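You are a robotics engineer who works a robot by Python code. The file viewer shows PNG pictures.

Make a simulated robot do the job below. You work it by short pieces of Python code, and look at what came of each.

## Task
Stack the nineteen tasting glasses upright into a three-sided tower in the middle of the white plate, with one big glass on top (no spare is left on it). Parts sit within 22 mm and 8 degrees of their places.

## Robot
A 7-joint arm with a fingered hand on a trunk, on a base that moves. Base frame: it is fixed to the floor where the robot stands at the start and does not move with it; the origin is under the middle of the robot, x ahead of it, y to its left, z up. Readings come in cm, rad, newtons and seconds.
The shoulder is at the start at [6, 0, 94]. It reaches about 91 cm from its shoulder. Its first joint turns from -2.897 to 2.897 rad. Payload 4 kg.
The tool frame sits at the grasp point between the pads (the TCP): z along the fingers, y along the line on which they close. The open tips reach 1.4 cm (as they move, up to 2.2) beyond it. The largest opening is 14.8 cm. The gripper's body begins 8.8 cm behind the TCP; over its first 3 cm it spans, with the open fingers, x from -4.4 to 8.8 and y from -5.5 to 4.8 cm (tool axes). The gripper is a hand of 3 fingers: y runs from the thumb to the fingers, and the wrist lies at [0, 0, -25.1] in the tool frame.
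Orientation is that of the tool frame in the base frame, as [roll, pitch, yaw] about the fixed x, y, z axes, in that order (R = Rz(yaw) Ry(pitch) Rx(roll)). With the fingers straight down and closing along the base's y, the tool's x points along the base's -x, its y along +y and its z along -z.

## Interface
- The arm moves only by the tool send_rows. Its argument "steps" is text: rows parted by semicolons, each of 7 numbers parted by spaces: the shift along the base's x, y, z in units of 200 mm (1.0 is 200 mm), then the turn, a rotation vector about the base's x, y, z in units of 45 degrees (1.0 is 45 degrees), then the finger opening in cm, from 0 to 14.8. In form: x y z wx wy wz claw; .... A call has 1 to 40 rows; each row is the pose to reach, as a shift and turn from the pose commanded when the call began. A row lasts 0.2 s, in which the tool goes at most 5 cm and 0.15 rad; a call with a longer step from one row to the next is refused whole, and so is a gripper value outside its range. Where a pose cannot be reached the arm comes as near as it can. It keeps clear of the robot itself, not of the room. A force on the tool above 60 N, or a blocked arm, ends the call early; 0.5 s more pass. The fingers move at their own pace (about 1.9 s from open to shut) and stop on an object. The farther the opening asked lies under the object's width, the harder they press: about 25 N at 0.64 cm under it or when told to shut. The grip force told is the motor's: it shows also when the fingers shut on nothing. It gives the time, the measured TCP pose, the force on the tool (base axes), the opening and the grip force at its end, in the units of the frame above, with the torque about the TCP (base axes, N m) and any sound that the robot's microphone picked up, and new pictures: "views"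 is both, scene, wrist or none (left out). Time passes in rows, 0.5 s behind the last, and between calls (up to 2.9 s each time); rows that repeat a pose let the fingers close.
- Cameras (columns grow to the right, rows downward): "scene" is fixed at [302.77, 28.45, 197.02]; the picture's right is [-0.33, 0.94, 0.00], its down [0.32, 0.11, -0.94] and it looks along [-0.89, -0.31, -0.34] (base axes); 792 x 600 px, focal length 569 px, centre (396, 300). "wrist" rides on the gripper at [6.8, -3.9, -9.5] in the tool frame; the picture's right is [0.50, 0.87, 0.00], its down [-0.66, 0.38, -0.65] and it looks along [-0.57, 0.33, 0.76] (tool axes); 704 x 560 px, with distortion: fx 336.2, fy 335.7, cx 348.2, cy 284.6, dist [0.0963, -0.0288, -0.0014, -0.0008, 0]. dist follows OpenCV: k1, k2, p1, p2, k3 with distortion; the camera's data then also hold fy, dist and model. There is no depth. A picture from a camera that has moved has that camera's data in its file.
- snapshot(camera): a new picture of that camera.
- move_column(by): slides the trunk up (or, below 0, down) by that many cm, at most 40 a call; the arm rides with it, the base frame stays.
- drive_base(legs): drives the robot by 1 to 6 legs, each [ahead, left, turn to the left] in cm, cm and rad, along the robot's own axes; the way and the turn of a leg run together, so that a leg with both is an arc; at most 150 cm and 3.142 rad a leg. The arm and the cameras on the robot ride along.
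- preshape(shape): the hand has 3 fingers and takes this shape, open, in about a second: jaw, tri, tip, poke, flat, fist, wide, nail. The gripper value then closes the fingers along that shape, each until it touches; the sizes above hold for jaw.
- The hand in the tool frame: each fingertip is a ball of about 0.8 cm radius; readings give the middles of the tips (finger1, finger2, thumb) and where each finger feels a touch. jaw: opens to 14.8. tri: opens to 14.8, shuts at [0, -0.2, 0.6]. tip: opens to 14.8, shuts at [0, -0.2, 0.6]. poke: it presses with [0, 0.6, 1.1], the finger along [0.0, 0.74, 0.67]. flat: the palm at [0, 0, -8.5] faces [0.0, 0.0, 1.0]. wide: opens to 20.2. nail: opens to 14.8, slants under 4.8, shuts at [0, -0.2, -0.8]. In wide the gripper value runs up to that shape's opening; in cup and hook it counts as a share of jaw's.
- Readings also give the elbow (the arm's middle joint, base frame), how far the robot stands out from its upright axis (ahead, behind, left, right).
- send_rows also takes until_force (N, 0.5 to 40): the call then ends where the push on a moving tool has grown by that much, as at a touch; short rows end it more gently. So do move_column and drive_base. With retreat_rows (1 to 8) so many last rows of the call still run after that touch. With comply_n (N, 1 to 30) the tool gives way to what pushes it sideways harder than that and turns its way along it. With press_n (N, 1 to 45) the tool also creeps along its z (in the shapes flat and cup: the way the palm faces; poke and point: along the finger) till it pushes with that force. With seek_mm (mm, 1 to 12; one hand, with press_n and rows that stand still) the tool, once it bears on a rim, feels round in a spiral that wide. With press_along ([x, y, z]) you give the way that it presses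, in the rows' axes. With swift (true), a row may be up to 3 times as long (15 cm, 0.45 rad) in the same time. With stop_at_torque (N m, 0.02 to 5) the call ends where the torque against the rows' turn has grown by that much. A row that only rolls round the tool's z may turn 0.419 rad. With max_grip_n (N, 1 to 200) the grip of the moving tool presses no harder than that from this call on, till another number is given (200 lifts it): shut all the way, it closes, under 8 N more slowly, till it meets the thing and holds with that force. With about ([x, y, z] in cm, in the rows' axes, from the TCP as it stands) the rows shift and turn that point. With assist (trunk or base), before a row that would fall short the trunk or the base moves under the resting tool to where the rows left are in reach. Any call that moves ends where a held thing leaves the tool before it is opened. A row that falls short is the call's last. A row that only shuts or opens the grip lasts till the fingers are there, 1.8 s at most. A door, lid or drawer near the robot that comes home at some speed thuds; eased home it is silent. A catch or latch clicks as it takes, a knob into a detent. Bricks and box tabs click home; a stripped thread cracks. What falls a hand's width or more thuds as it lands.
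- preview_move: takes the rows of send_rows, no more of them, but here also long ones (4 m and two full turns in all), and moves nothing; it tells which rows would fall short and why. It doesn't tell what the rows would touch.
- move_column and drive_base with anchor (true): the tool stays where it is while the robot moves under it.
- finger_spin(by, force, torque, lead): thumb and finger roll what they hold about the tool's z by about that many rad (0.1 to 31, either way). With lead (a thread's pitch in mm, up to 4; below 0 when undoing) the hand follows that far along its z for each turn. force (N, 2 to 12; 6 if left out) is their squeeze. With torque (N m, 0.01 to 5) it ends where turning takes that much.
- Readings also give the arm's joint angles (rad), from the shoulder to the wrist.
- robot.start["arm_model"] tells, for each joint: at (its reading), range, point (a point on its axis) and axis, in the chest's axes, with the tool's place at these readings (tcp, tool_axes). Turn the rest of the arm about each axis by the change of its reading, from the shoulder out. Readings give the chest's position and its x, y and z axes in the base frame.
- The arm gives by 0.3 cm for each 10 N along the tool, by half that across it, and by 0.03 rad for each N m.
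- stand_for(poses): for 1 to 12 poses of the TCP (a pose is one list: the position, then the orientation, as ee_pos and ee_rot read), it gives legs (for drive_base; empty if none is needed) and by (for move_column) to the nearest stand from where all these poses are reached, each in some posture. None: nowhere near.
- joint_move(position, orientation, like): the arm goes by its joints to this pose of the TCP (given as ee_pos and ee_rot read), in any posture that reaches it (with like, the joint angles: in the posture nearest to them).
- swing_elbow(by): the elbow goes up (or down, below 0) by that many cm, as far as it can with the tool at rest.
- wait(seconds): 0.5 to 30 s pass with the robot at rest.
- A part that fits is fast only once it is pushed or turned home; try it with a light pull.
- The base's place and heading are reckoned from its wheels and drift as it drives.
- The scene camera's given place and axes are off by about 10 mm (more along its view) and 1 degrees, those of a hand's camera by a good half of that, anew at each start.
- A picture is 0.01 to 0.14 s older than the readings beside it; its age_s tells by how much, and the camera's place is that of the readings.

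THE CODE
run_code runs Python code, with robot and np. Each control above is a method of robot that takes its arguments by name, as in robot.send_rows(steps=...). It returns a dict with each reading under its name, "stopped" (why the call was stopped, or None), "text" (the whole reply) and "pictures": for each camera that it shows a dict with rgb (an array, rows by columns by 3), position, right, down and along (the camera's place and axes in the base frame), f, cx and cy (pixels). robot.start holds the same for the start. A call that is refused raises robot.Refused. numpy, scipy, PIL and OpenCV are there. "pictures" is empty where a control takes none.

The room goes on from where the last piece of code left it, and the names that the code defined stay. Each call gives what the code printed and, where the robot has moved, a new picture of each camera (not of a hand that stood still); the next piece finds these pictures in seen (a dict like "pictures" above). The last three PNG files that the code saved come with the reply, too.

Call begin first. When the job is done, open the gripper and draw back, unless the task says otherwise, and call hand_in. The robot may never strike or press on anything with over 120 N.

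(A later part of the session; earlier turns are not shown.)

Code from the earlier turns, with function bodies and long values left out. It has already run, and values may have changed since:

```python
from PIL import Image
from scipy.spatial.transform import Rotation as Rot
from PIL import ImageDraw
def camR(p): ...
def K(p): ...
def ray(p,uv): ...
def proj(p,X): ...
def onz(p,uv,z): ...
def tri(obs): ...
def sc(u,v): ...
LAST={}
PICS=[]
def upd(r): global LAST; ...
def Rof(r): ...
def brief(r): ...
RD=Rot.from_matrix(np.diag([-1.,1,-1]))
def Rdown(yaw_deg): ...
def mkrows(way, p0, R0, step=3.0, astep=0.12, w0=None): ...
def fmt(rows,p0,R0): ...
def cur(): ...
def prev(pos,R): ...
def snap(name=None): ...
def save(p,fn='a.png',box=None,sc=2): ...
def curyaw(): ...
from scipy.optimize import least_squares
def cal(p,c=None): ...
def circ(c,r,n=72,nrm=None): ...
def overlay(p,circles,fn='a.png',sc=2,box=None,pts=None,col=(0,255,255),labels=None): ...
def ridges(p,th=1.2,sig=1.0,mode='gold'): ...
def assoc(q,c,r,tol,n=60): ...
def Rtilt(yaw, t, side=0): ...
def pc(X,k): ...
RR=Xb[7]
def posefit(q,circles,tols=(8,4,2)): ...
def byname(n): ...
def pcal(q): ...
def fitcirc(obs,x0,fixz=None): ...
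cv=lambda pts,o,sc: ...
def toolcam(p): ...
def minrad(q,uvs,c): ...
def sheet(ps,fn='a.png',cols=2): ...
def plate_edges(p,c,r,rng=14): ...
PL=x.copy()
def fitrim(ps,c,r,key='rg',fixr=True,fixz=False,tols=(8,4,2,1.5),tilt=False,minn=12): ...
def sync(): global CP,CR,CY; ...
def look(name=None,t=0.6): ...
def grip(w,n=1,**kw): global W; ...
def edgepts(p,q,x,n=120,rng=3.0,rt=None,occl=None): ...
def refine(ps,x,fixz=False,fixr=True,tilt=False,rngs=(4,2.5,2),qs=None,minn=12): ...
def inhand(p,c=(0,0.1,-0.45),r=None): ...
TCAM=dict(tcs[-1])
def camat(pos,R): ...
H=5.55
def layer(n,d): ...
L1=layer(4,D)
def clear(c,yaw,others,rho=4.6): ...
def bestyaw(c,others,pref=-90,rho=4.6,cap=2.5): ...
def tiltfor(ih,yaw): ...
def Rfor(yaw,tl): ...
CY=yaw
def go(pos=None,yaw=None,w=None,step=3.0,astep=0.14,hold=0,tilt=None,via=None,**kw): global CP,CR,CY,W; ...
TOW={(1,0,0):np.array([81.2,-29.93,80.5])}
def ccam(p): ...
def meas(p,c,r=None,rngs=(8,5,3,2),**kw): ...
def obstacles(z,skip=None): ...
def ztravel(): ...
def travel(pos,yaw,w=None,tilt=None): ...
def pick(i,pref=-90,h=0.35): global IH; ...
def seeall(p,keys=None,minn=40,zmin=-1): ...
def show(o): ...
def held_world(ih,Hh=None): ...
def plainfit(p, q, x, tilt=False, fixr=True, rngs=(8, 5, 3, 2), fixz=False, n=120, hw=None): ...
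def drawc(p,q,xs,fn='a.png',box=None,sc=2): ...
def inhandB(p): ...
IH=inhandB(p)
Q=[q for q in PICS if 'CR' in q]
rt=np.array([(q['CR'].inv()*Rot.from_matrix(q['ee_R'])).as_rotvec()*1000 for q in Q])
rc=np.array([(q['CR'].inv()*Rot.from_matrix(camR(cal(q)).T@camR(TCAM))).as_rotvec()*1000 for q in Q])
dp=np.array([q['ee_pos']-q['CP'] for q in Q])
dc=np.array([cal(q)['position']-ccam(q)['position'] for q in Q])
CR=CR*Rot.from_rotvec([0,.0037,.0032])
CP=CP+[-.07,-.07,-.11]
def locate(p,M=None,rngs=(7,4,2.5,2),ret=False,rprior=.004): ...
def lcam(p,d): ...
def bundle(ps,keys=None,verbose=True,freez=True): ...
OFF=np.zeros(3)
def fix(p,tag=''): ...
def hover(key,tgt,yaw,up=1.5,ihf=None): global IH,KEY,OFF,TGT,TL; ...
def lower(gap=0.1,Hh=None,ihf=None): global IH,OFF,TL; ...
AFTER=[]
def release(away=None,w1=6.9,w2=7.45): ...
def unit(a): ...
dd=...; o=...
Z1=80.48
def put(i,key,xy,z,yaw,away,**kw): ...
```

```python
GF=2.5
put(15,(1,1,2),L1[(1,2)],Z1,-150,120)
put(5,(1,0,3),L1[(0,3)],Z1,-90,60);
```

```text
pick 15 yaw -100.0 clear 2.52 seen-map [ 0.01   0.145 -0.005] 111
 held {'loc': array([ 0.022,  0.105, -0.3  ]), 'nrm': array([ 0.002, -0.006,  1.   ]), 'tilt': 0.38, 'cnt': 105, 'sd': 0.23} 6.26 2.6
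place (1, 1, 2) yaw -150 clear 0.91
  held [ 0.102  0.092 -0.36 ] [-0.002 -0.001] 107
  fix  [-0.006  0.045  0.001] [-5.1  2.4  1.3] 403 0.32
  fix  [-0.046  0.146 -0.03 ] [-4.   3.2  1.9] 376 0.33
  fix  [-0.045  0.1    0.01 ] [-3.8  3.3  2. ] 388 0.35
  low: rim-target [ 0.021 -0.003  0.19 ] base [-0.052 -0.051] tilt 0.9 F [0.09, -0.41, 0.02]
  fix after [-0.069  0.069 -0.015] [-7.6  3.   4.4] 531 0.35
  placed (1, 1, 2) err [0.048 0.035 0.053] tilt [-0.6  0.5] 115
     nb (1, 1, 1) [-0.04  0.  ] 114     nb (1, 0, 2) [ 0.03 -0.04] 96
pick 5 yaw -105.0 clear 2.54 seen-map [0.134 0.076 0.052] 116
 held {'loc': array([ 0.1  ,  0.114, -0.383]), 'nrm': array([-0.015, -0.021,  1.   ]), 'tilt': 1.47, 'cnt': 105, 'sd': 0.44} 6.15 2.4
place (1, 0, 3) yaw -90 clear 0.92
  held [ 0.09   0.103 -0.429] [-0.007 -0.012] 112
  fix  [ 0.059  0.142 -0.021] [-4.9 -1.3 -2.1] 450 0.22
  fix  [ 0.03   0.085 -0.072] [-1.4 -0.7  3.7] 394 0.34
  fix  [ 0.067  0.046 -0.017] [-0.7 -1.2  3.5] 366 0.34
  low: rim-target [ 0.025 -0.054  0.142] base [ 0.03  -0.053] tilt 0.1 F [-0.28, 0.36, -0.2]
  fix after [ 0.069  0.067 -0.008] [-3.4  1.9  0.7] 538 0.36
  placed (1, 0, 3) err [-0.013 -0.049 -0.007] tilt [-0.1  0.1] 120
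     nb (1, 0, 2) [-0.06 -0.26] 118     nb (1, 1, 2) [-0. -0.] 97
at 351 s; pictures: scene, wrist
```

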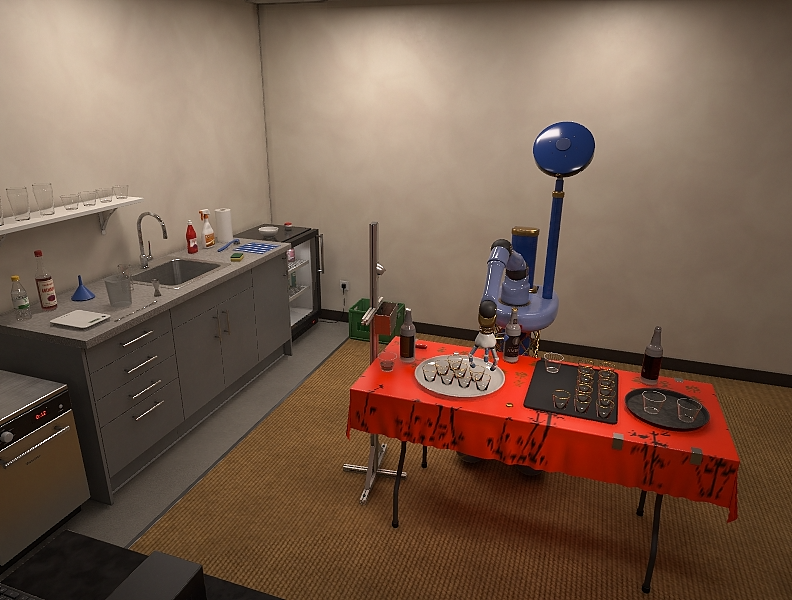

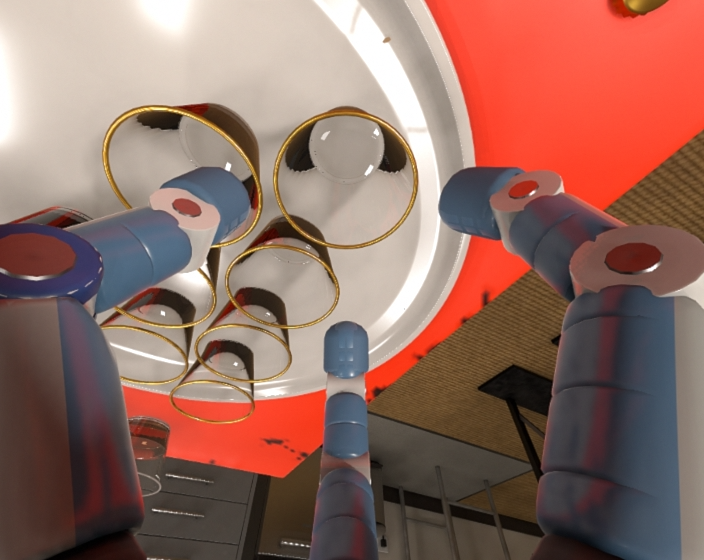

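```python
for p in PICS[-4:]:
    d,_,_=locate(p,[v for k,v in TOW.items() if k not in[(1,0,2),(1,0,3)]])
    x,cnt,sd=refine([p],[*TOW[(1,0,2)],RR],rngs=(8,5,3,2),qs=[lcam(p,d)],tilt=True)
    tips=[p['CP']+d[:3]+p['CR'].apply(t) for t in [[3.35,1.95,.57],[-3.35,1.95,.57],[0,-3.8,.57]]]
    print(p['CP'],d[:3],x[:3]-TOW[(1,0,2)],np.degrees(x[4:]),cnt,'tip2',tips[1],np.hypot(*(tips[1]-TOW[(1,0,2)])[:2]), np.degrees((p['CR']*Rdown(-90).inv()).as_rotvec()))
ims=[Image.fromarray(p['rgb']).crop((150,130,550,480)).resize((800,700),Image.LANCZOS) for p in PICS[-4:-1]]
im=Image.new('RGB',(1600,1400))
for i,q in enumerate(ims): im.paste(q,(800*(i%2),700*(i//2)))
im.save('a.png')
```

```text
[81.273 -6.27  81.593] [0.066 0.148 0.006] [ 0.009 -0.017  0.015] [ 0.09  -0.262] 94 tip2 [83.301 -9.463 81.022] 4.920407133327944 [ 0.833 -1.209  0.   ]
[81.221 -6.405 80.57 ] [ 0.033  0.082 -0.044] [ 0.002 -0.057  0.009] [ 0.039 -0.003] 90 tip2 [83.211 -9.669 79.955] 4.696017369726494 [ 0.409 -0.665  0.   ]
[81.239 -6.363 80.208] [0.057 0.051 0.003] [-0.041 -0.109  0.031] [ 0.183 -0.051] 92 tip2 [83.252 -9.658 79.64 ] 4.722311926049764 [ 0.409 -0.665  0.   ]
[81.314 -6.233 86.958] [0.063 0.062 0.002] [-0.076 -0.224  0.045] [ 0.11  -0.028] 117 tip2 [83.327 -9.521 86.389] 4.878130434374149 [ 0. -0.  0.]
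at 351 s; pictures: a.png
```

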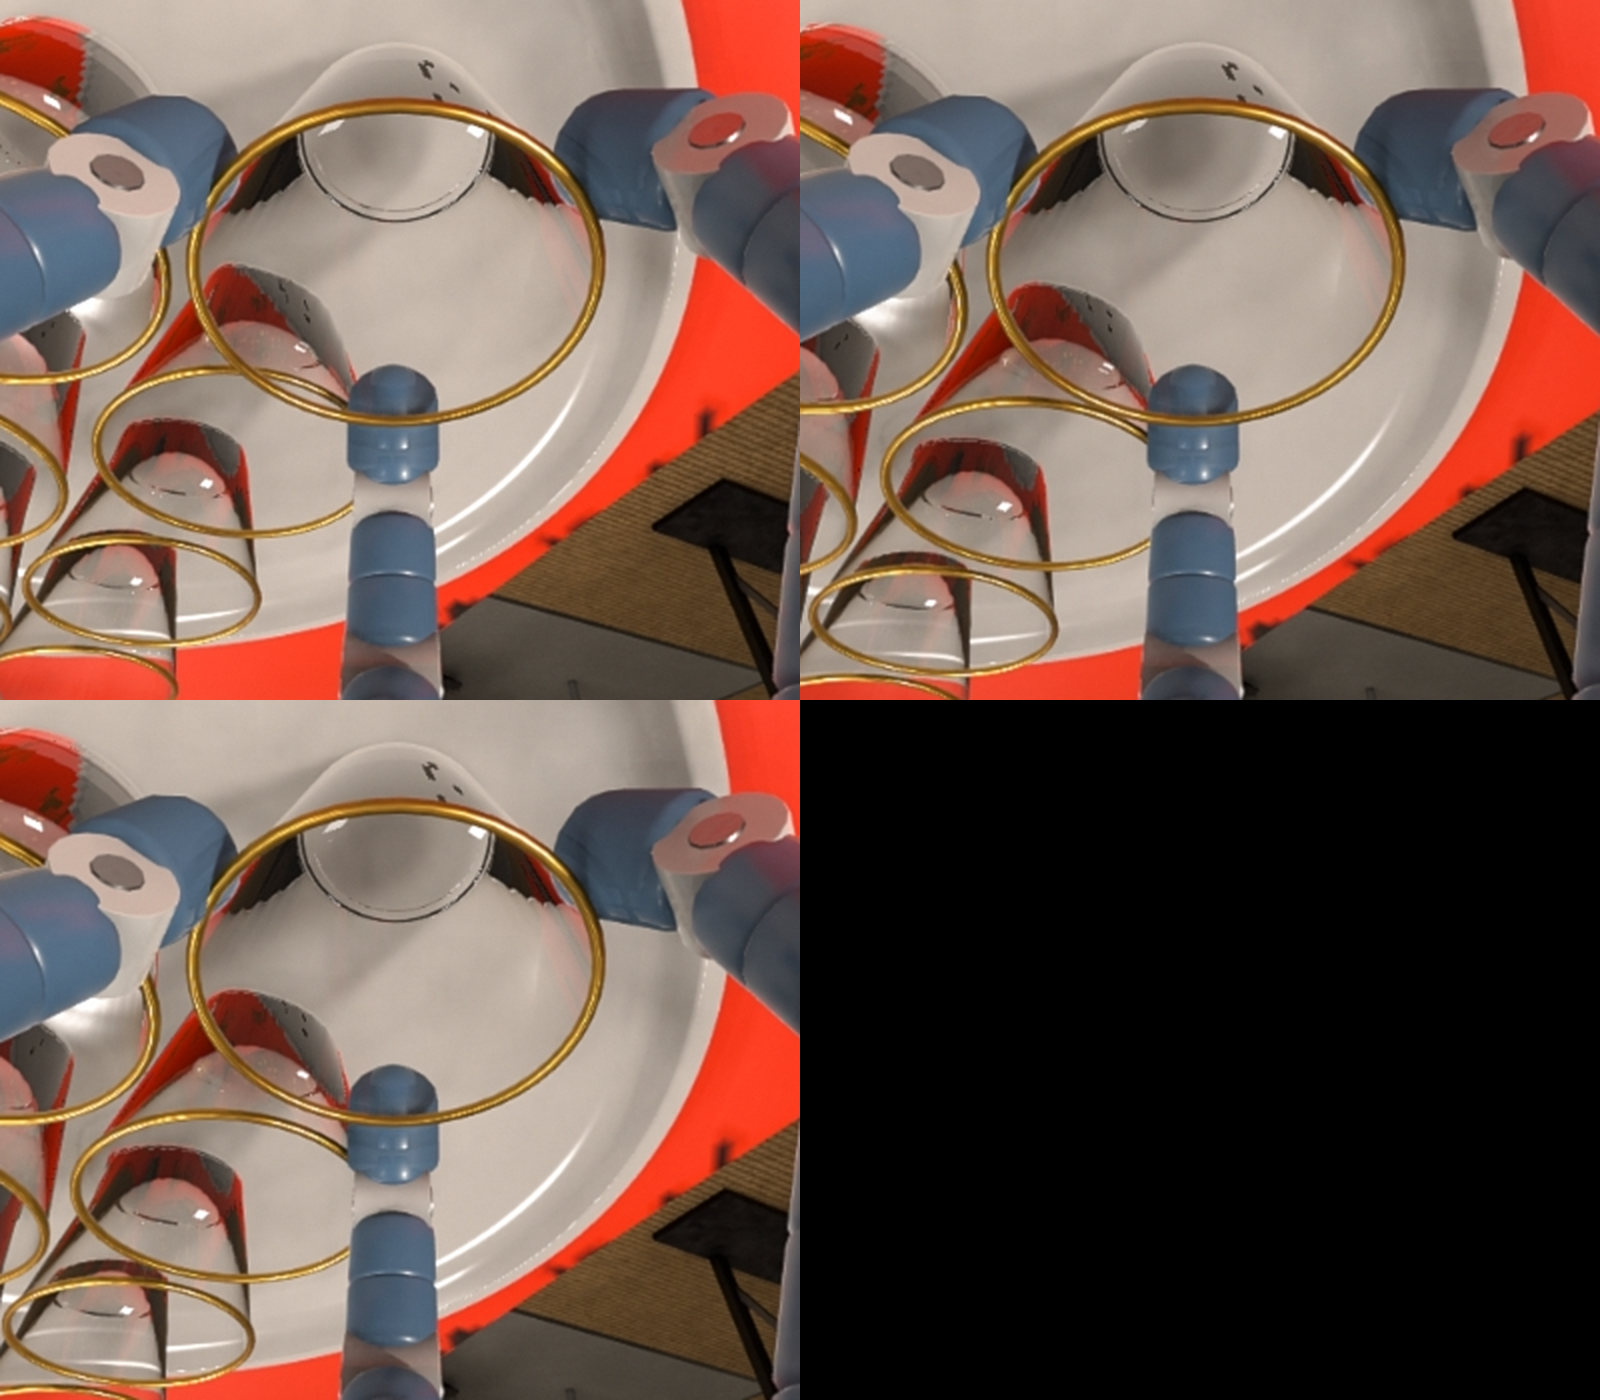

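```python
TOW[(1,0,2)]=TOW[(1,0,2)]+[-.07,-.23,0]
def put(i,key,xy,z,yaw,away,h=.2,**kw):
    pick(i,h=h);hover(key,np.r_[xy,z],yaw);lower(**kw);return release(None if away is None else .17*unit(away),w2=7.4)
print(TOW)
put(2,(1,2,1),L1[(2,1)]+[-.15,.15],Z1,-90,130)
put(6,(1,3,0),L1[(3,0)]+[-.2,.1],Z1,-90,180);
```

```text
{(1, 0, 0): array([ 81.268, -29.982,  80.48 ]), (1, 0, 1): array([ 81.37 , -22.005,  80.48 ]), (1, 1, 0): array([ 74.52 , -26.062,  80.48 ]), (1, 1, 1): array([ 74.429, -18.097,  80.48 ]), (1, 0, 2): array([ 81.303, -14.22 ,  80.48 ]), (1, 2, 0): array([ 67.562, -21.91 ,  80.48 ]), (1, 1, 2): array([ 74.585, -10.091,  80.48 ]), (1, 0, 3): array([81.365, -6.225, 80.48 ])}
pick 2 yaw -95.0 clear 2.54 seen-map [ 0.082 -0.02   0.057] 116
 held {'loc': array([ 0.009,  0.14 , -0.184]), 'nrm': array([0.005, 0.001, 1.   ]), 'tilt': 0.28, 'cnt': 110, 'sd': 0.22} 6.44 2.6
place (1, 2, 1) yaw -90 clear 1.04
  held [ 0.03   0.147 -0.257] [0.007 0.005] 113
  fix  [-0.042  0.06  -0.054] [-3.8  1.4  3.7] 581 0.21
  fix  [-0.047  0.06  -0.039] [-2.2 -1.8  3.5] 557 0.19
  fix  [-0.017  0.069 -0.05 ] [-2.1 -1.9  3.8] 550 0.19
  low: rim-target [0.018 0.046 0.081] base [-0.089  0.037] tilt 1.1 F [0.19, -0.11, -0.21]
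  fix after [-0.041  0.086 -0.006] [-0.9  3.5  3.2] 690 0.33
  placed (1, 2, 1) err [-0.014  0.114  0.007] tilt [0.1 0.3] 115
     nb (1, 1, 1) [-0.02  0.02] 114     nb (1, 2, 0) [-0.01  0.02] 120     nb (1, 1, 2) [-0.01 -0.01] 92
pick 6 yaw -105.0 clear 2.55 seen-map [ 0.086 -0.006  0.032] 116
 held {'loc': array([ 0.066,  0.01 , -0.206]), 'nrm': array([-0.032, -0.011,  0.999]), 'tilt': 1.92, 'cnt': 106, 'sd': 0.33} 6.32 2.7
place (1, 3, 0) yaw -90 clear 1.03
  held [ 0.07   0.077 -0.233] [-0.023  0.015] 114
  fix  [-0.021 -0.047 -0.046] [-2.5 -1.2  2.8] 407 0.20
  fix  [-0.053  0.031  0.005] [-2.2 -4.2  2.7] 376 0.22
  fix  [-0.075  0.118  0.017] [-2.1 -3.7  3. ] 357 0.23
  low: rim-target [-0.038  0.021  0.167] base [-0.025  0.153] tilt 1.4 F [0.06, -0.28, -0.18]
  fix after [-0.023  0.041 -0.01 ] [-1.7  0.2  3.8] 562 0.22
  placed (1, 3, 0) err [-0.042  0.075  0.019] tilt [0.1 0.1] 117
     nb (1, 2, 0) [-0.    0.01] 119     nb (1, 2, 1) [-0.02 -0.01] 81
at 408 s; pictures: scene, wrist
```

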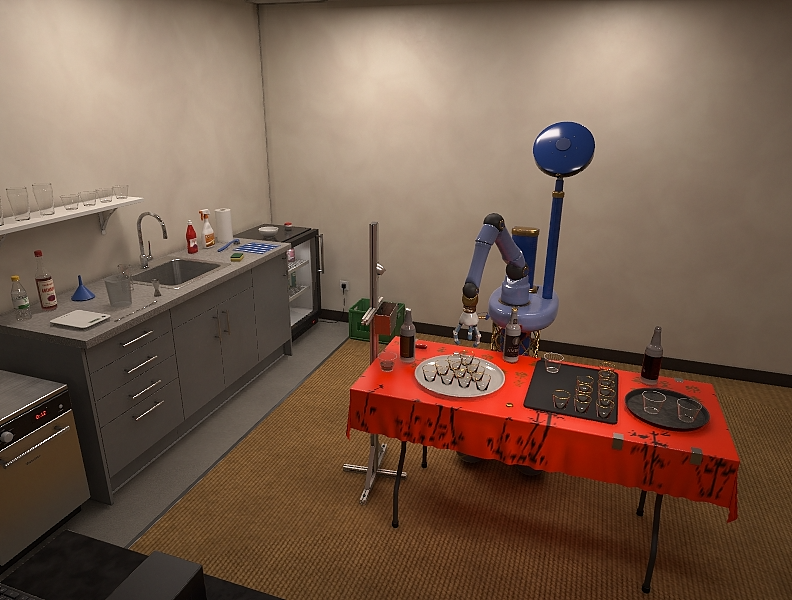

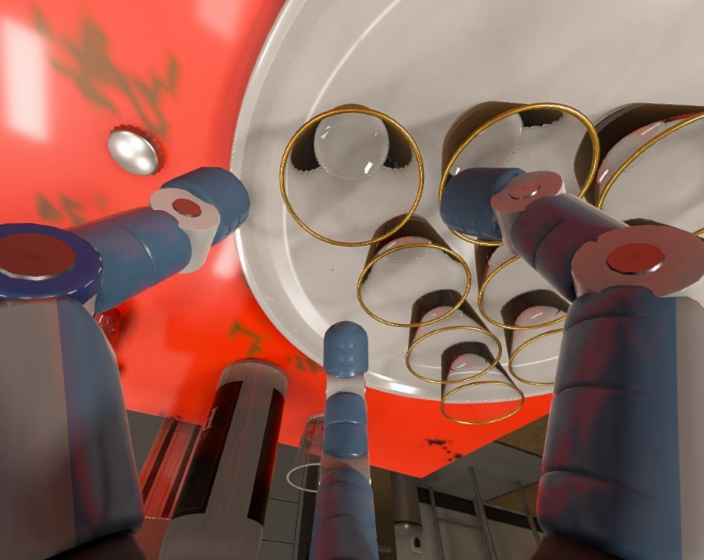

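```python
n0=len(PICS)
go([66,-16,96],-60);look()
go([72,-8,96],-120);look()
go([80,-16,96],-200);look()
go([70,-22,96],0);look()
o,dd=bundle(PICS[n0:]+AFTER[-2:]);show(o);print(dd[:,:3])
def darkspot(p,uv,r=5):
    g=p['rgb'][...,1].astype(float);u,v=uv;w=g[v-r:v+r+1,u-r:u+r+1];w=np.clip(np.median(w)-w-6,0,None)
    yy,xx=np.mgrid[-r:r+1,-r:r+1];return np.array([u+(w*xx).sum()/w.sum(),v+(w*yy).sum()/w.sum()])
a=AFTER[-1];b=AFTER[1]
da=locate(a)[0];db=locate(b,[TOW[k] for k in[(1,0,0),(1,0,1),(1,1,0),(1,1,1),(1,2,0)]])[0]
print(tri([(lcam(a,da),darkspot(a,(333,270))),(lcam(b,db),darkspot(b,(272,192)))]))
sheet(PICS[n0:])
```

```text
(1, 0, 0) [ 81.22  -30.109  80.506] d [-0.048 -0.126  0.026] 509 0.00
    (1, 0, 1) [ 81.328 -22.106  80.511] d [-0.042 -0.101  0.031] 630 0.00
    (1, 1, 0) [ 74.472 -26.124  80.497] d [-0.048 -0.062  0.017] 570 0.00
    (1, 1, 1) [ 74.395 -18.16   80.526] d [-0.034 -0.063  0.046] 647 0.00
    (1, 0, 2) [ 81.299 -14.342  80.515] d [-0.004 -0.122  0.035] 473 0.00
    (1, 2, 0) [ 67.531 -21.945  80.518] d [-0.031 -0.035  0.038] 701 0.00
    (1, 1, 2) [ 74.596 -10.195  80.508] d [ 0.011 -0.104  0.028] 501 0.00
    (1, 0, 3) [81.358 -6.36  80.521] d [-0.007 -0.135  0.041] 386 0.00
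    (1, 2, 1) [ 67.529 -13.894  80.513] d [-0.002 -0.081  0.033] 636 0.00
    (1, 3, 0) [ 60.628 -17.889  80.507] d [ 0.017 -0.038  0.027] 414 0.00
[[ 0.02  -0.082 -0.011]
 [ 0.023  0.05   0.03 ]
 [ 0.037  0.031  0.002]
 [-0.021  0.009 -0.002]
 [-0.045  0.002  0.006]
 [-0.011 -0.001 -0.027]]
(array([ 64.384, -27.423,  74.529]), [0.010738956528892138, 0.012913265375786031])
at 421 s; pictures: scene, wrist, a.png
```

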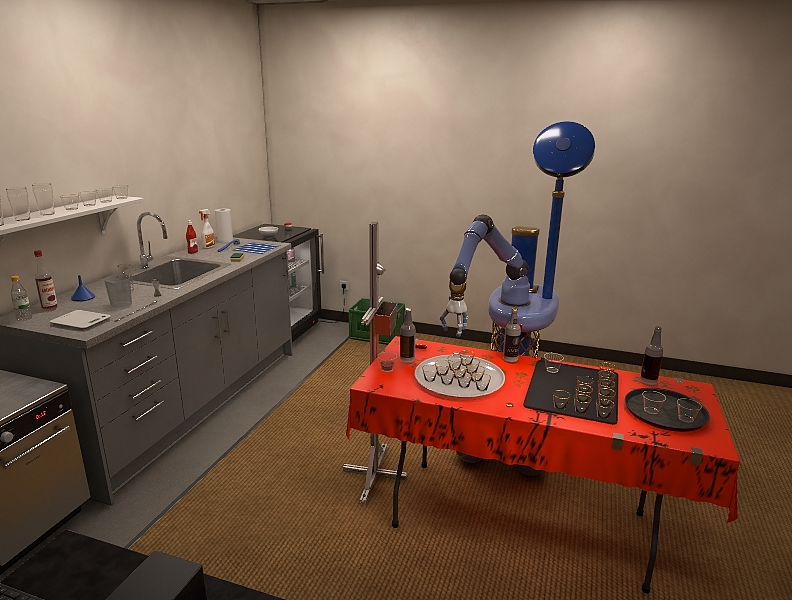

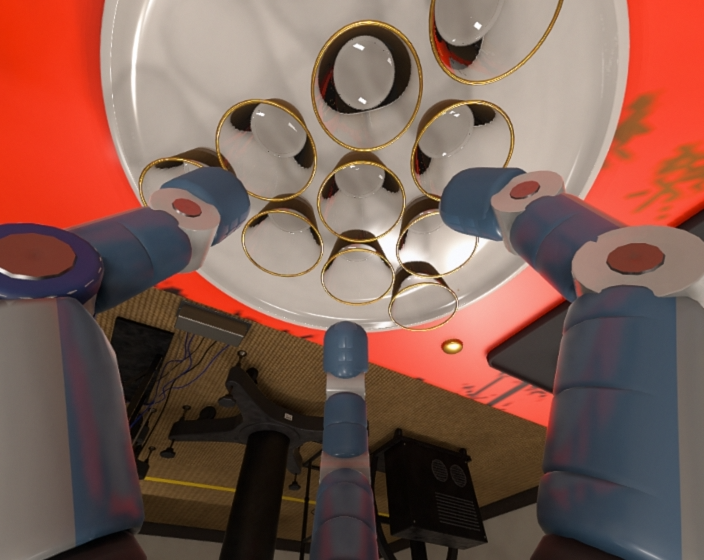

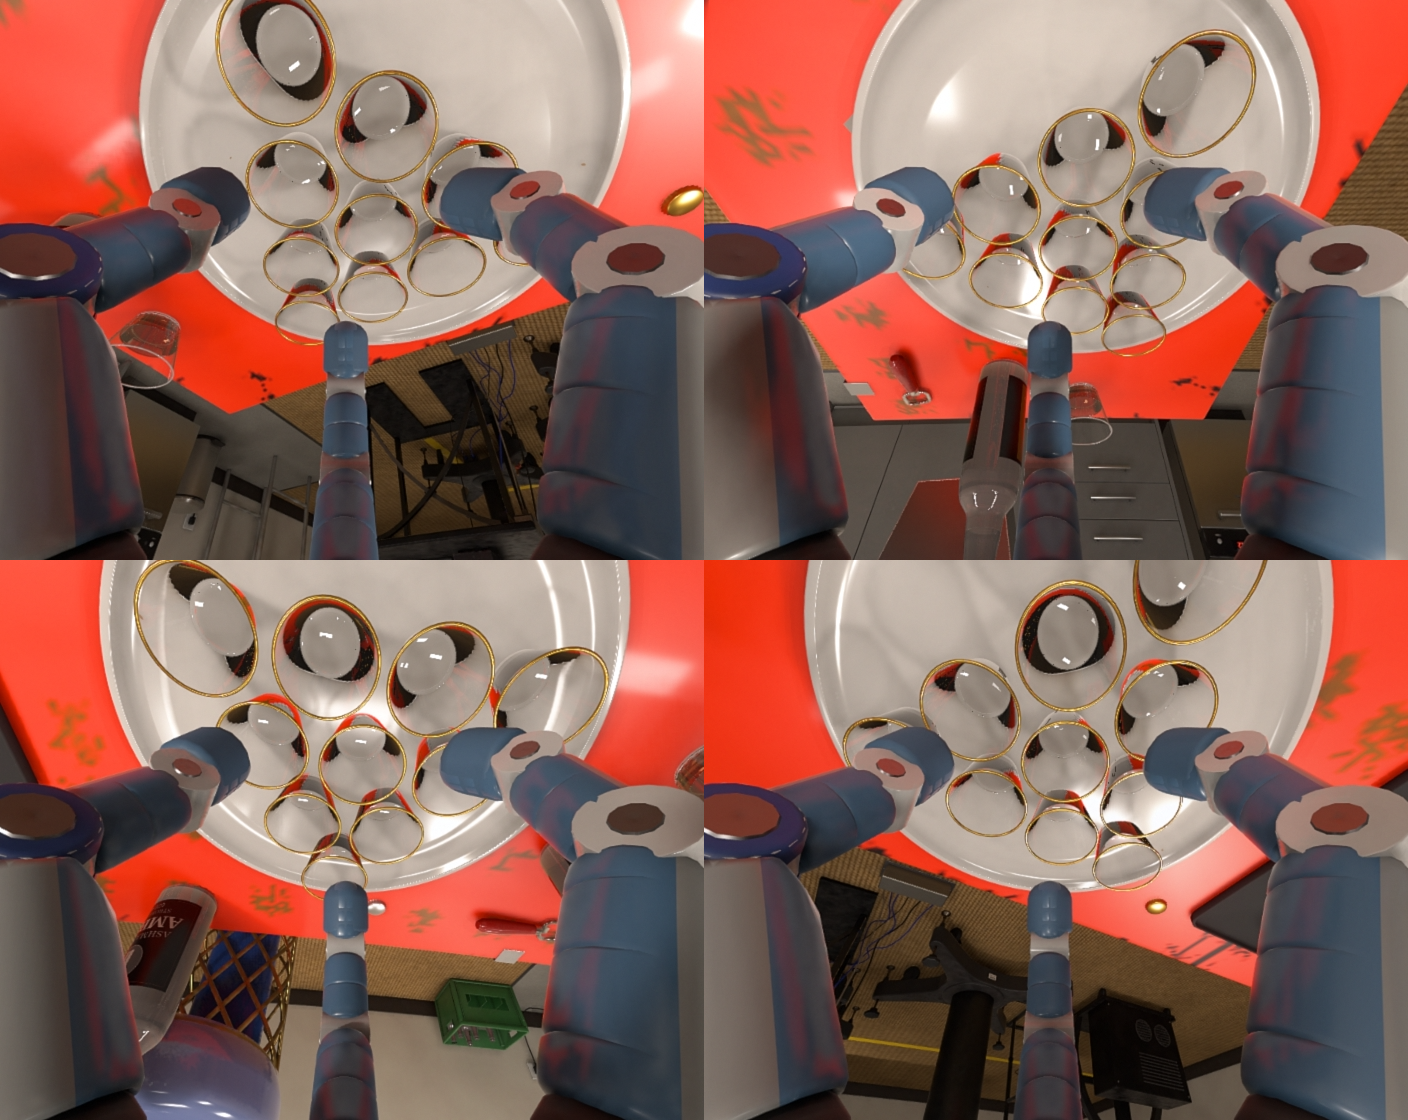

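```python
for k,(x,_,_) in o.items(): TOW[k]=np.r_[x[:2],80.51]
Z1=80.51
cand=[]
for p in PICS[n0:]+AFTER:
    d,cnt,sd=locate(p)
    if d is not None: cand.append((p,lcam(p,d)))
def speck(X,r=4):
    obs=[];tiles=[]
    for p,q in cand:
        v=X-q['position']
        if v@q['along']/np.linalg.norm(v)<.6: continue
        uv=np.round(proj(q,X)[0]).astype(int)
        if not(12<uv[0]<690 and 12<uv[1]<546): continue
        w=p['rgb'][uv[1]-7:uv[1]+8,uv[0]-7:uv[0]+8,2].astype(float)
        if np.median(w)<130 or np.percentile(w,15)<np.median(w)-14 or w.min()>np.median(w)-15: continue
        j=np.unravel_index(w.argmin(),w.shape);u2=darkspot(p,(uv[0]+j[1]-7,uv[1]+j[0]-7),r);obs.append((q,u2))
    return tri(obs),[q['position'].round(0) for q,_ in obs]
print(speck(np.array([64.38,-27.42,74.6]),2))
X=onz(cand[0][1],(583,163),74.7)[0];print(X);print(speck(X,4))
```

```text
((array([ 64.401, -27.05 ,  75.01 ]), [2.147488506127139, 2.760444162753421, 3.602457834924553, 9.134048167339696, 2.5704599401428654]), [array([ 59., -12., 105.]), array([ 72.,  -0., 106.]), array([78., -7., 96.]), array([ 64., -15.,  97.]), array([ 57., -11.,  97.])])
[80.887 -0.455 74.7  ]
((array([80.493, -0.727, 75.405]), [0.1099468747213816, 0.19925967268167322]), [array([ 59., -12., 105.]), array([78.,  0., 96.])])
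at 421 s; pictures: none, as the robot has not moved
```

```python
def speck(X,r=4):
    obs=[]
    for p,q in cand:
        v=X-q['position']
        if v@q['along']/np.linalg.norm(v)<.6: continue
        uv=np.round(proj(q,X)[0]).astype(int)
        if not(12<uv[0]<690 and 12<uv[1]<546): continue
        w=p['rgb'][uv[1]-3:uv[1]+4,uv[0]-3:uv[0]+4,2].astype(float)
        if np.median(w)<130 or w.min()>np.median(w)-10: continue
        j=np.unravel_index(w.argmin(),w.shape);u2=darkspot(p,(uv[0]+j[1]-3,uv[1]+j[0]-3),r);obs.append((q,u2))
    return tri(obs),[q['position'].round(0) for q,_ in obs]
print(speck(np.array([64.38,-27.42,74.6]),2))
p=AFTER[-1];q=lcam(p,locate(p)[0])
im=Image.fromarray(p['rgb']).resize((704*6,560*6),Image.LANCZOS);d=ImageDraw.Draw(im)
for k in[(1,2,0),(1,3,0),(1,2,1)]:
  for hh,rr,col in[(5.55,2.25,(0,0,255)),(5.95,2.15,(0,160,0))]:
    for u,v in (proj(q,circ(TOW[k]-[0,0,hh],rr,48))+.5)*6: d.ellipse((u-1.5,v-1.5,u+1.5,v+1.5),fill=col)
im.crop((270*6,85*6,540*6,280*6)).save('a.png')
```

```text
((array([ 64.357, -27.499,  74.522]), [0.6178721437688643, 3.0513536407784874, 3.2905949180416028, 1.8580666093912224, 0.45086165263885036, 0.2363313910532387]), [array([ 59., -12., 105.]), array([ 72.,  -0., 106.]), array([ 88., -15., 105.]), array([78., -7., 96.]), array([ 64., -15.,  97.]), array([ 57., -11.,  97.])])
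at 421 s; pictures: a.png
```

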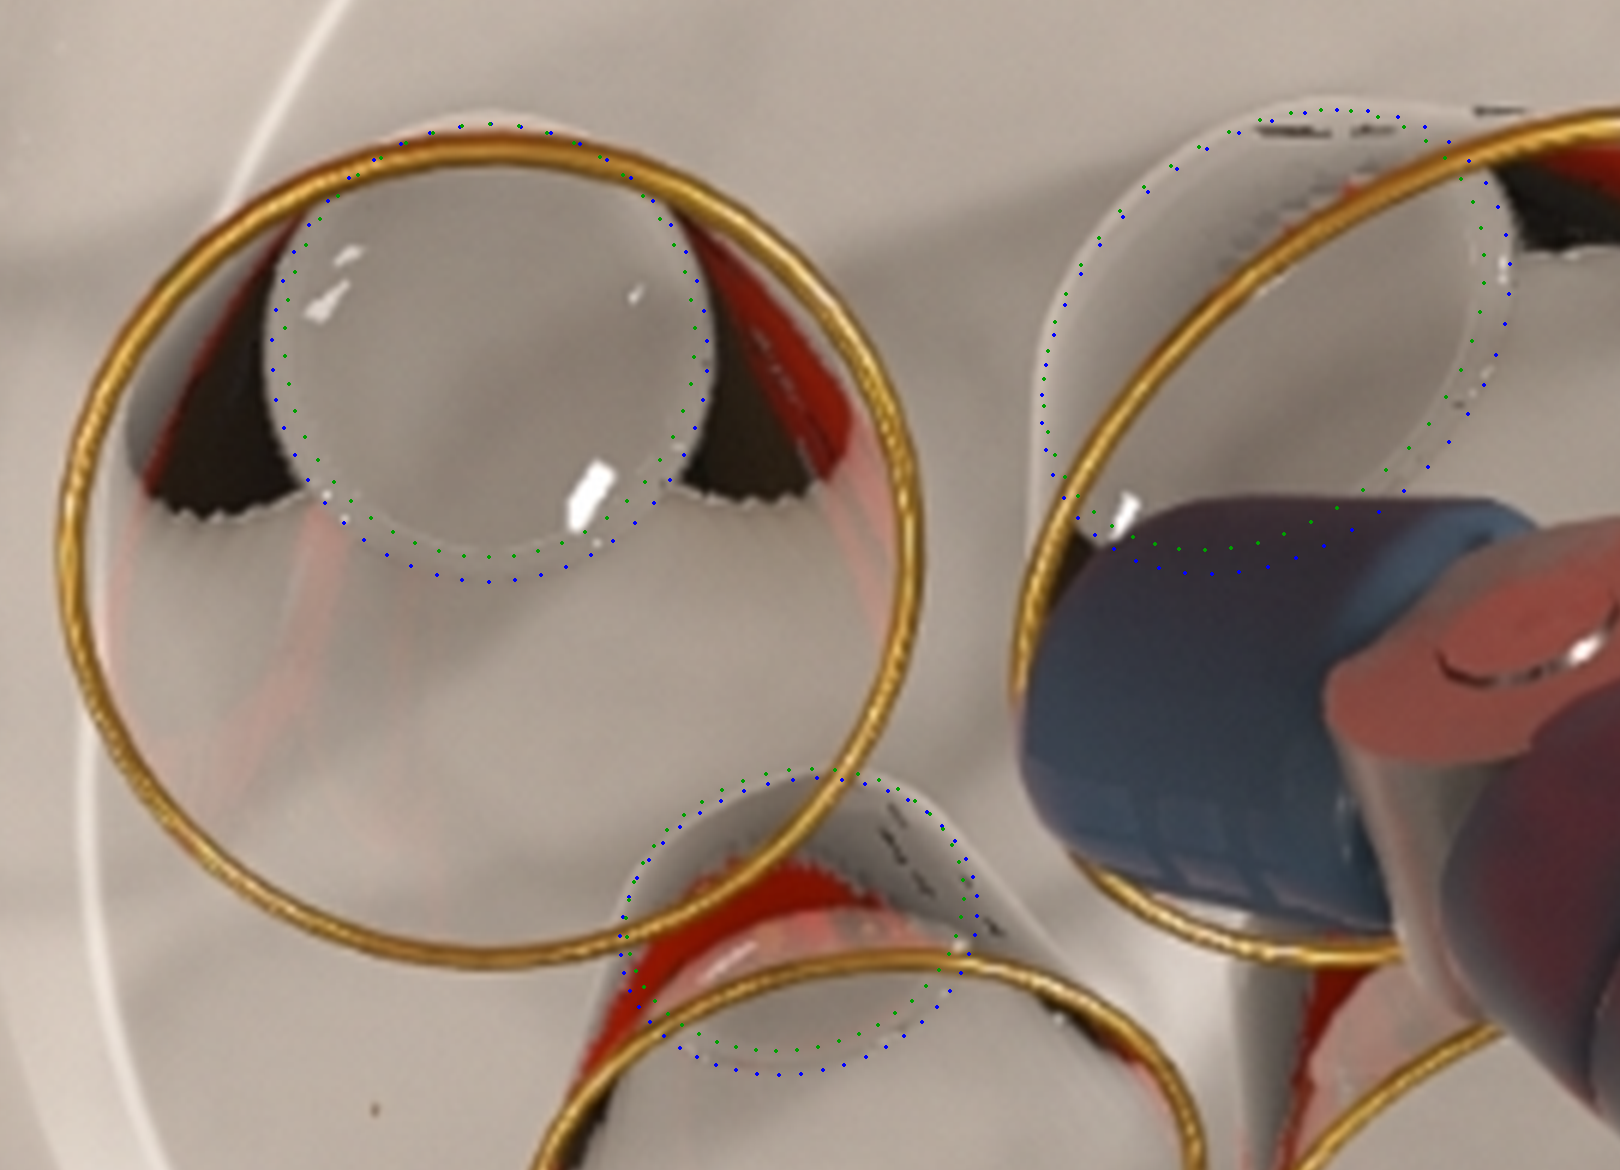

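```python
C0=np.mean([v[:2] for v in TOW.values()],0);print(C0,PL[:2])
L2=layer(3,8.05)
def support(l,r,i): return [TOW[(l-1,r,i)],TOW[(l-1,r,i+1)],TOW[(l-1,r+1,i)]]
for (r_,i_),v in L2.items(): print((r_,i_),v,[round(float(np.hypot(*(v-s_[:2]))),2) for s_ in support(2,r_,i_)])
H=5.8
pick(10,h=.2)
p=hover((2,0,0),np.r_[L2[(0,0)],Z1+6.3],-90,up=1.2)
p=lower(gap=0.05)
```

```text
[ 74.436 -18.112] [ 74.537 -18.026]
(0, 0) [ 79.083 -26.162] [4.49, 4.64, 4.61]
(0, 1) [ 79.083 -18.112] [4.58, 4.37, 4.69]
(0, 2) [ 79.083 -10.062] [4.82, 4.35, 4.49]
(1, 0) [ 72.112 -22.137] [4.63, 4.59, 4.59]
(1, 1) [ 72.112 -14.087] [4.67, 4.62, 4.59]
(2, 0) [ 65.14  -18.112] [4.52, 4.85, 4.52]
pick 10 yaw -105.0 clear 2.55 seen-map [-0.025  0.061  0.016] 117
 held {'loc': array([-0.151,  0.168,  0.034]), 'nrm': array([-0.049, -0.003,  0.999]), 'tilt': 2.8, 'cnt': 104, 'sd': 0.32} 6.19 2.9
place (2, 0, 0) yaw -90 clear 9.00
  held [ 0.015  0.133 -0.242] [-0.011 -0.011] 113
  fix  [-0.028 -0.098  0.026] [-0.6 -0.2 -1.7] 289 0.30
  fix  [-0.013 -0.082 -0.033] [ 0.7 -0.1  0.5] 263 0.22
  fix  [ 0.046 -0.086 -0.024] [-0.  -0.5  0.5] 271 0.30
  low: rim-target [ 0.076 -0.025 -0.002] base [ 0.152 -0.031] tilt 0.8 F [-0.08, -0.06, -0.44]
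at 443 s; pictures: scene, wrist
```

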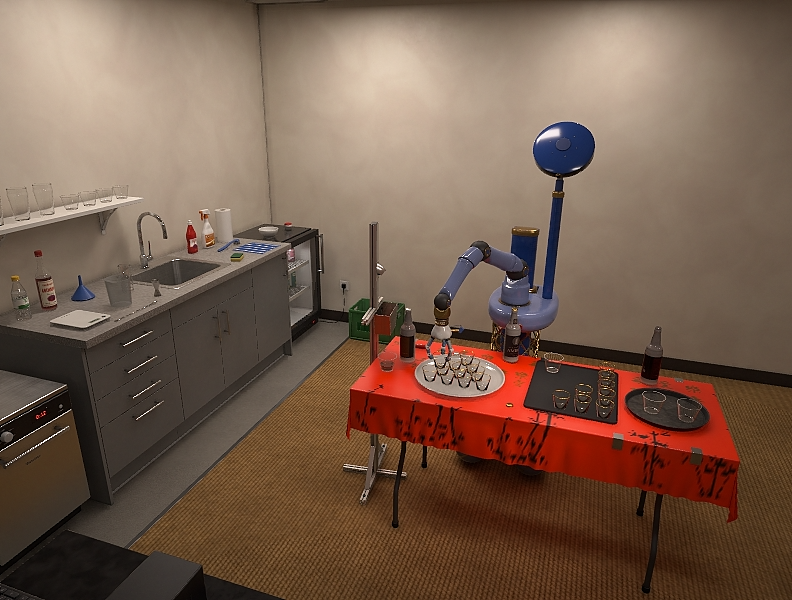

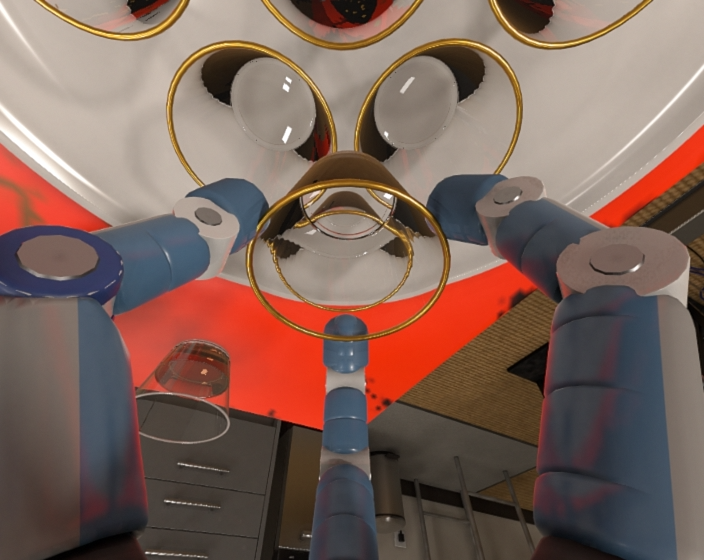

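```python
def probe(n,step=.06,thr=.55,ihf=None,Hh=None,zs=None):
    global IH
    ihf=ihf or inhand
    upd(robot.wait(seconds=4));f0=LAST['mean force'][2];print('f0',LAST['mean force'])
    for k in range(n):
        go(CP-[0,0,step],tilt=TL);p=look(t=2.5);IH=ihf(p);c,b,t=held_world(IH,Hh);d,cnt,sd=locate(p)
        f=LAST['mean force'][2]-f0
        print('cmd z %.2f rim-support %.3f tilt %.1f loc z %.2f dF %.2f'%(CP[2],c[2]+d[2]-zs,t,IH['loc'][2],f),d[:3],'%.2f'%sd)
        if f>thr: return True
    return False
go(CP+[-.08,.02,0],tilt=TL)
print(probe(8,zs=Z1))
```

```text
f0 [0.19, -0.03, 0.01]
cmd z 86.60 rim-support 6.261 tilt 0.7 loc z -0.17 dF 0.00 [-0.027 -0.102 -0.003] 0.33
cmd z 86.54 rim-support 6.118 tilt 0.7 loc z -0.18 dF 0.12 [-0.015 -0.105 -0.088] 0.23
cmd z 86.48 rim-support 6.115 tilt 0.7 loc z -0.18 dF -0.17 [-0.014 -0.107 -0.03 ] 0.23
cmd z 86.42 rim-support 6.148 tilt 0.8 loc z -0.24 dF -0.08 [-0.007 -0.108  0.001] 0.30
cmd z 86.36 rim-support 6.083 tilt 0.7 loc z -0.26 dF -0.09 [-0.012 -0.056 -0.03 ] 0.31
cmd z 86.30 rim-support 6.074 tilt 0.7 loc z -0.27 dF 0.45 [-0.006 -0.061  0.01 ] 0.21
cmd z 86.24 rim-support 5.987 tilt 0.3 loc z -0.27 dF 1.54 [ 0.007 -0.055 -0.009] 0.23
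True
at 468 s; pictures: scene, wrist
```

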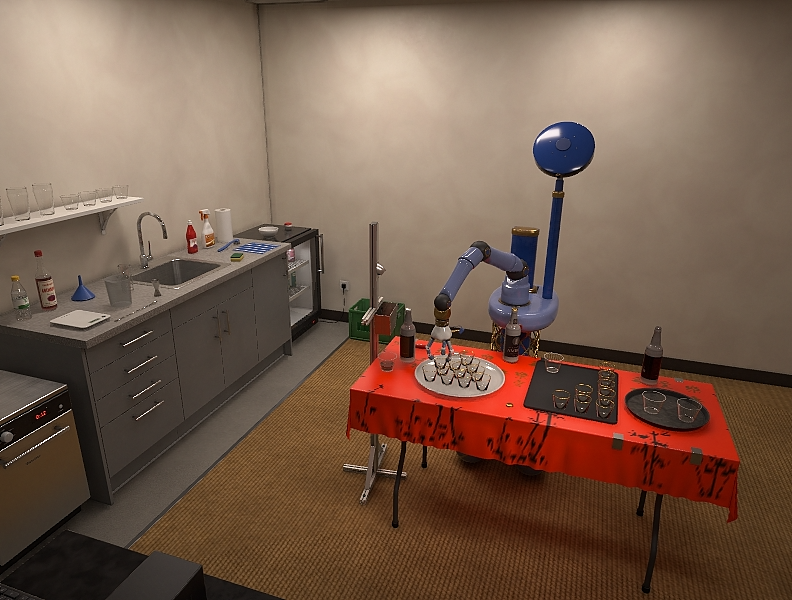

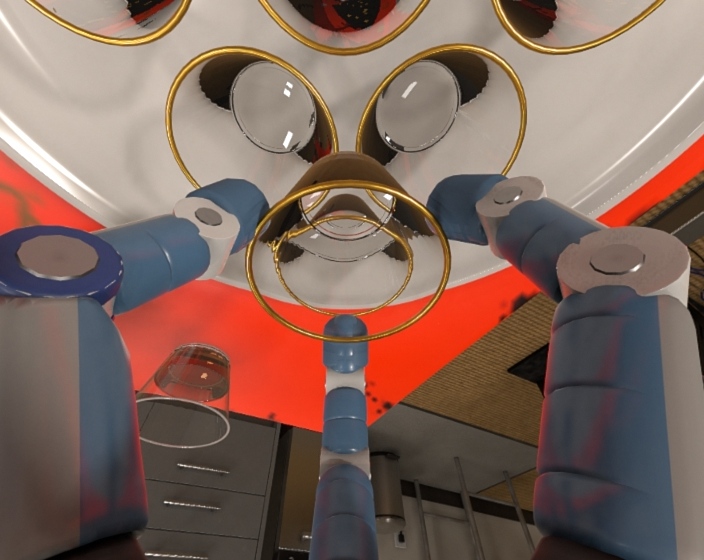

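```python
go(CP+[0,0,.07],tilt=TL);H=6.0;TGT[2]=Z1+6.03
p=release(None,w2=7.6)
go(CP+[-6,4,1],-90);p=look();o,dd=bundle([p,AFTER[-1]]);show({k:v for k,v in o.items() if v[1]>0})
```

```text
fix after [ 0.039 -0.11  -0.015] [-0.1  0.2  1.7] 313 0.34
  placed (2, 0, 0) err [-0.039  0.039 -0.014] tilt [0.3 0.3] 114
     nb (1, 0, 0) [0.05 0.03] 102     nb (1, 0, 1) [ 0.   -0.01] 107     nb (1, 1, 0) [-0.    0.01] 104
    (1, 0, 0) [ 81.103 -29.801  80.923] d [-0.117  0.307  0.413] 215 0.00
    (1, 0, 1) [ 81.281 -22.014  80.574] d [-0.047  0.093  0.064] 179 0.00
    (1, 1, 0) [ 74.431 -26.011  80.54 ] d [-0.041  0.112  0.03 ] 197 0.00
    (1, 1, 1) [ 74.405 -18.112  80.513] d [0.01  0.048 0.003] 119 0.00
    (1, 0, 2) [ 81.275 -14.292  80.587] d [-0.024  0.05   0.077] 115 0.00
    (1, 2, 0) [ 67.558 -21.845  80.569] d [0.028 0.1   0.059] 105 0.00
    (2, 0, 0) [ 78.994 -26.003  86.573] d [-0.051  0.121  0.033] 231 0.00
at 475 s; pictures: scene, wrist
```

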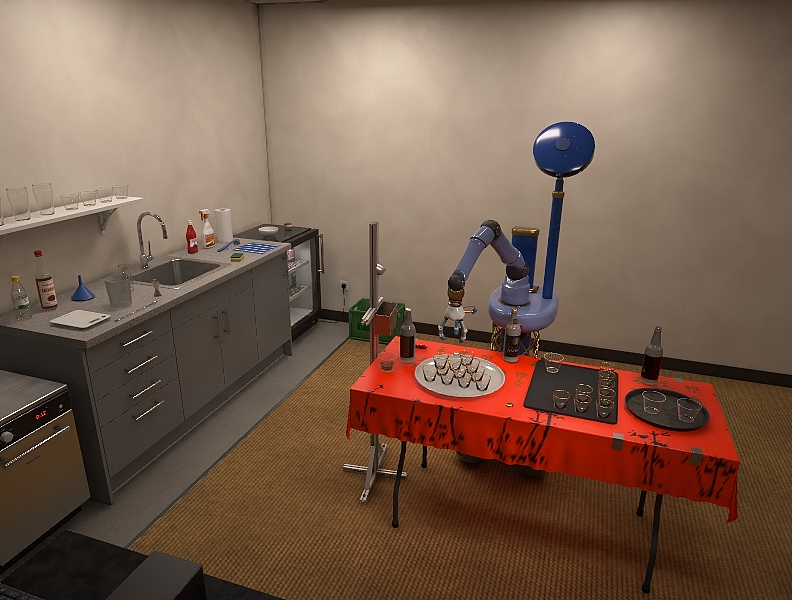

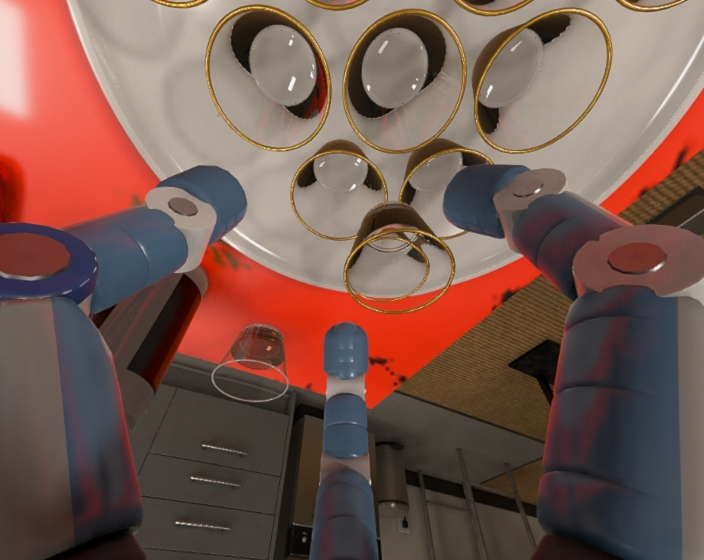

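```python
Z2=Z1+6.01;TOW[(2,0,0)][2]=Z2
put(13,(2,0,1),L2[(0,1)]+[0,-.03],Z2,-60,None)
put(11,(2,1,0),L2[(1,0)]+[-.03,0],Z2,-90,180);
```

```text
pick 13 yaw -101.0 clear 2.55 seen-map [-0.109  0.065  0.002] 115
 held {'loc': array([ 0.025,  0.116, -0.174]), 'nrm': array([-0.011, -0.001,  1.   ]), 'tilt': 0.64, 'cnt': 100, 'sd': 0.28} 6.31 3.0
place (2, 0, 1) yaw -60 clear 3.37
  held [ 0.064  0.106 -0.253] [-0.011 -0.012] 101
  fix  [ 0.1   -0.006 -0.032] [-0.5  1.  -3.1] 535 0.37
  fix  [ 0.012 -0.062 -0.042] [-2.2  0.8 -3.8] 479 0.40
  fix  [ 0.07  -0.067 -0.026] [-2.5  1.  -3.8] 484 0.38
  low: rim-target [ 0.043 -0.059  0.124] base [0.098 0.083] tilt 1.5 F [0.03, 0.07, 0.19]
  fix after [ 0.046 -0.13  -0.014] [ 0.9 -0.3 -2.2] 608 0.36
  placed (2, 0, 1) err [0.054 0.014 0.056] tilt [ 0.3 -0. ] 117
     nb (1, 0, 1) [0.11 0.08] 88     nb (1, 1, 1) [ 0.05 -0.02] 81     nb (1, 0, 2) [-0.01 -0.04] 106     nb (2, 0, 0) [-0.    0.02] 71
pick 11 yaw -61.0 clear 1.40 seen-map [-0.118 -0.039  0.051] 109
 held {'loc': array([-0.01 ,  0.124, -0.047]), 'nrm': array([-0.005,  0.018,  1.   ]), 'tilt': 1.08, 'cnt': 98, 'sd': 0.29} 6.54 3.0
place (2, 1, 0) yaw -90 clear 1.11
  held [ 0.031  0.127 -0.18 ] [0.016 0.01 ] 111
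  fix  [-0.044 -0.05  -0.035] [-0.9  2.2 -0.6] 529 0.33
  fix  [-0.015 -0.06  -0.076] [ 1.6 -2.  -0.1] 466 0.33
  fix  [-0.094 -0.02  -0.06 ] [ 1.3 -2.7 -0.1] 505 0.34
  low: rim-target [-0.068  0.044  0.104] base [-0.087  0.031] tilt 0.2 F [0.29, 0.08, -0.16]
  fix after [-0.026 -0.084 -0.021] [-2.6  1.8  0.4] 722 0.41
  placed (2, 1, 0) err [-0.012 -0.032 -0.039] tilt [-0.1  0.4] 111
     nb (1, 1, 0) [-0.09  0.  ] 97     nb (1, 1, 1) [-0.02 -0.03] 89     nb (1, 2, 0) [0.01 0.01] 101     nb (2, 0, 0) [-0.02  0.01] 116     nb (2, 0, 1) [0.03 0.03] 82
at 534 s; pictures: scene, wrist
```

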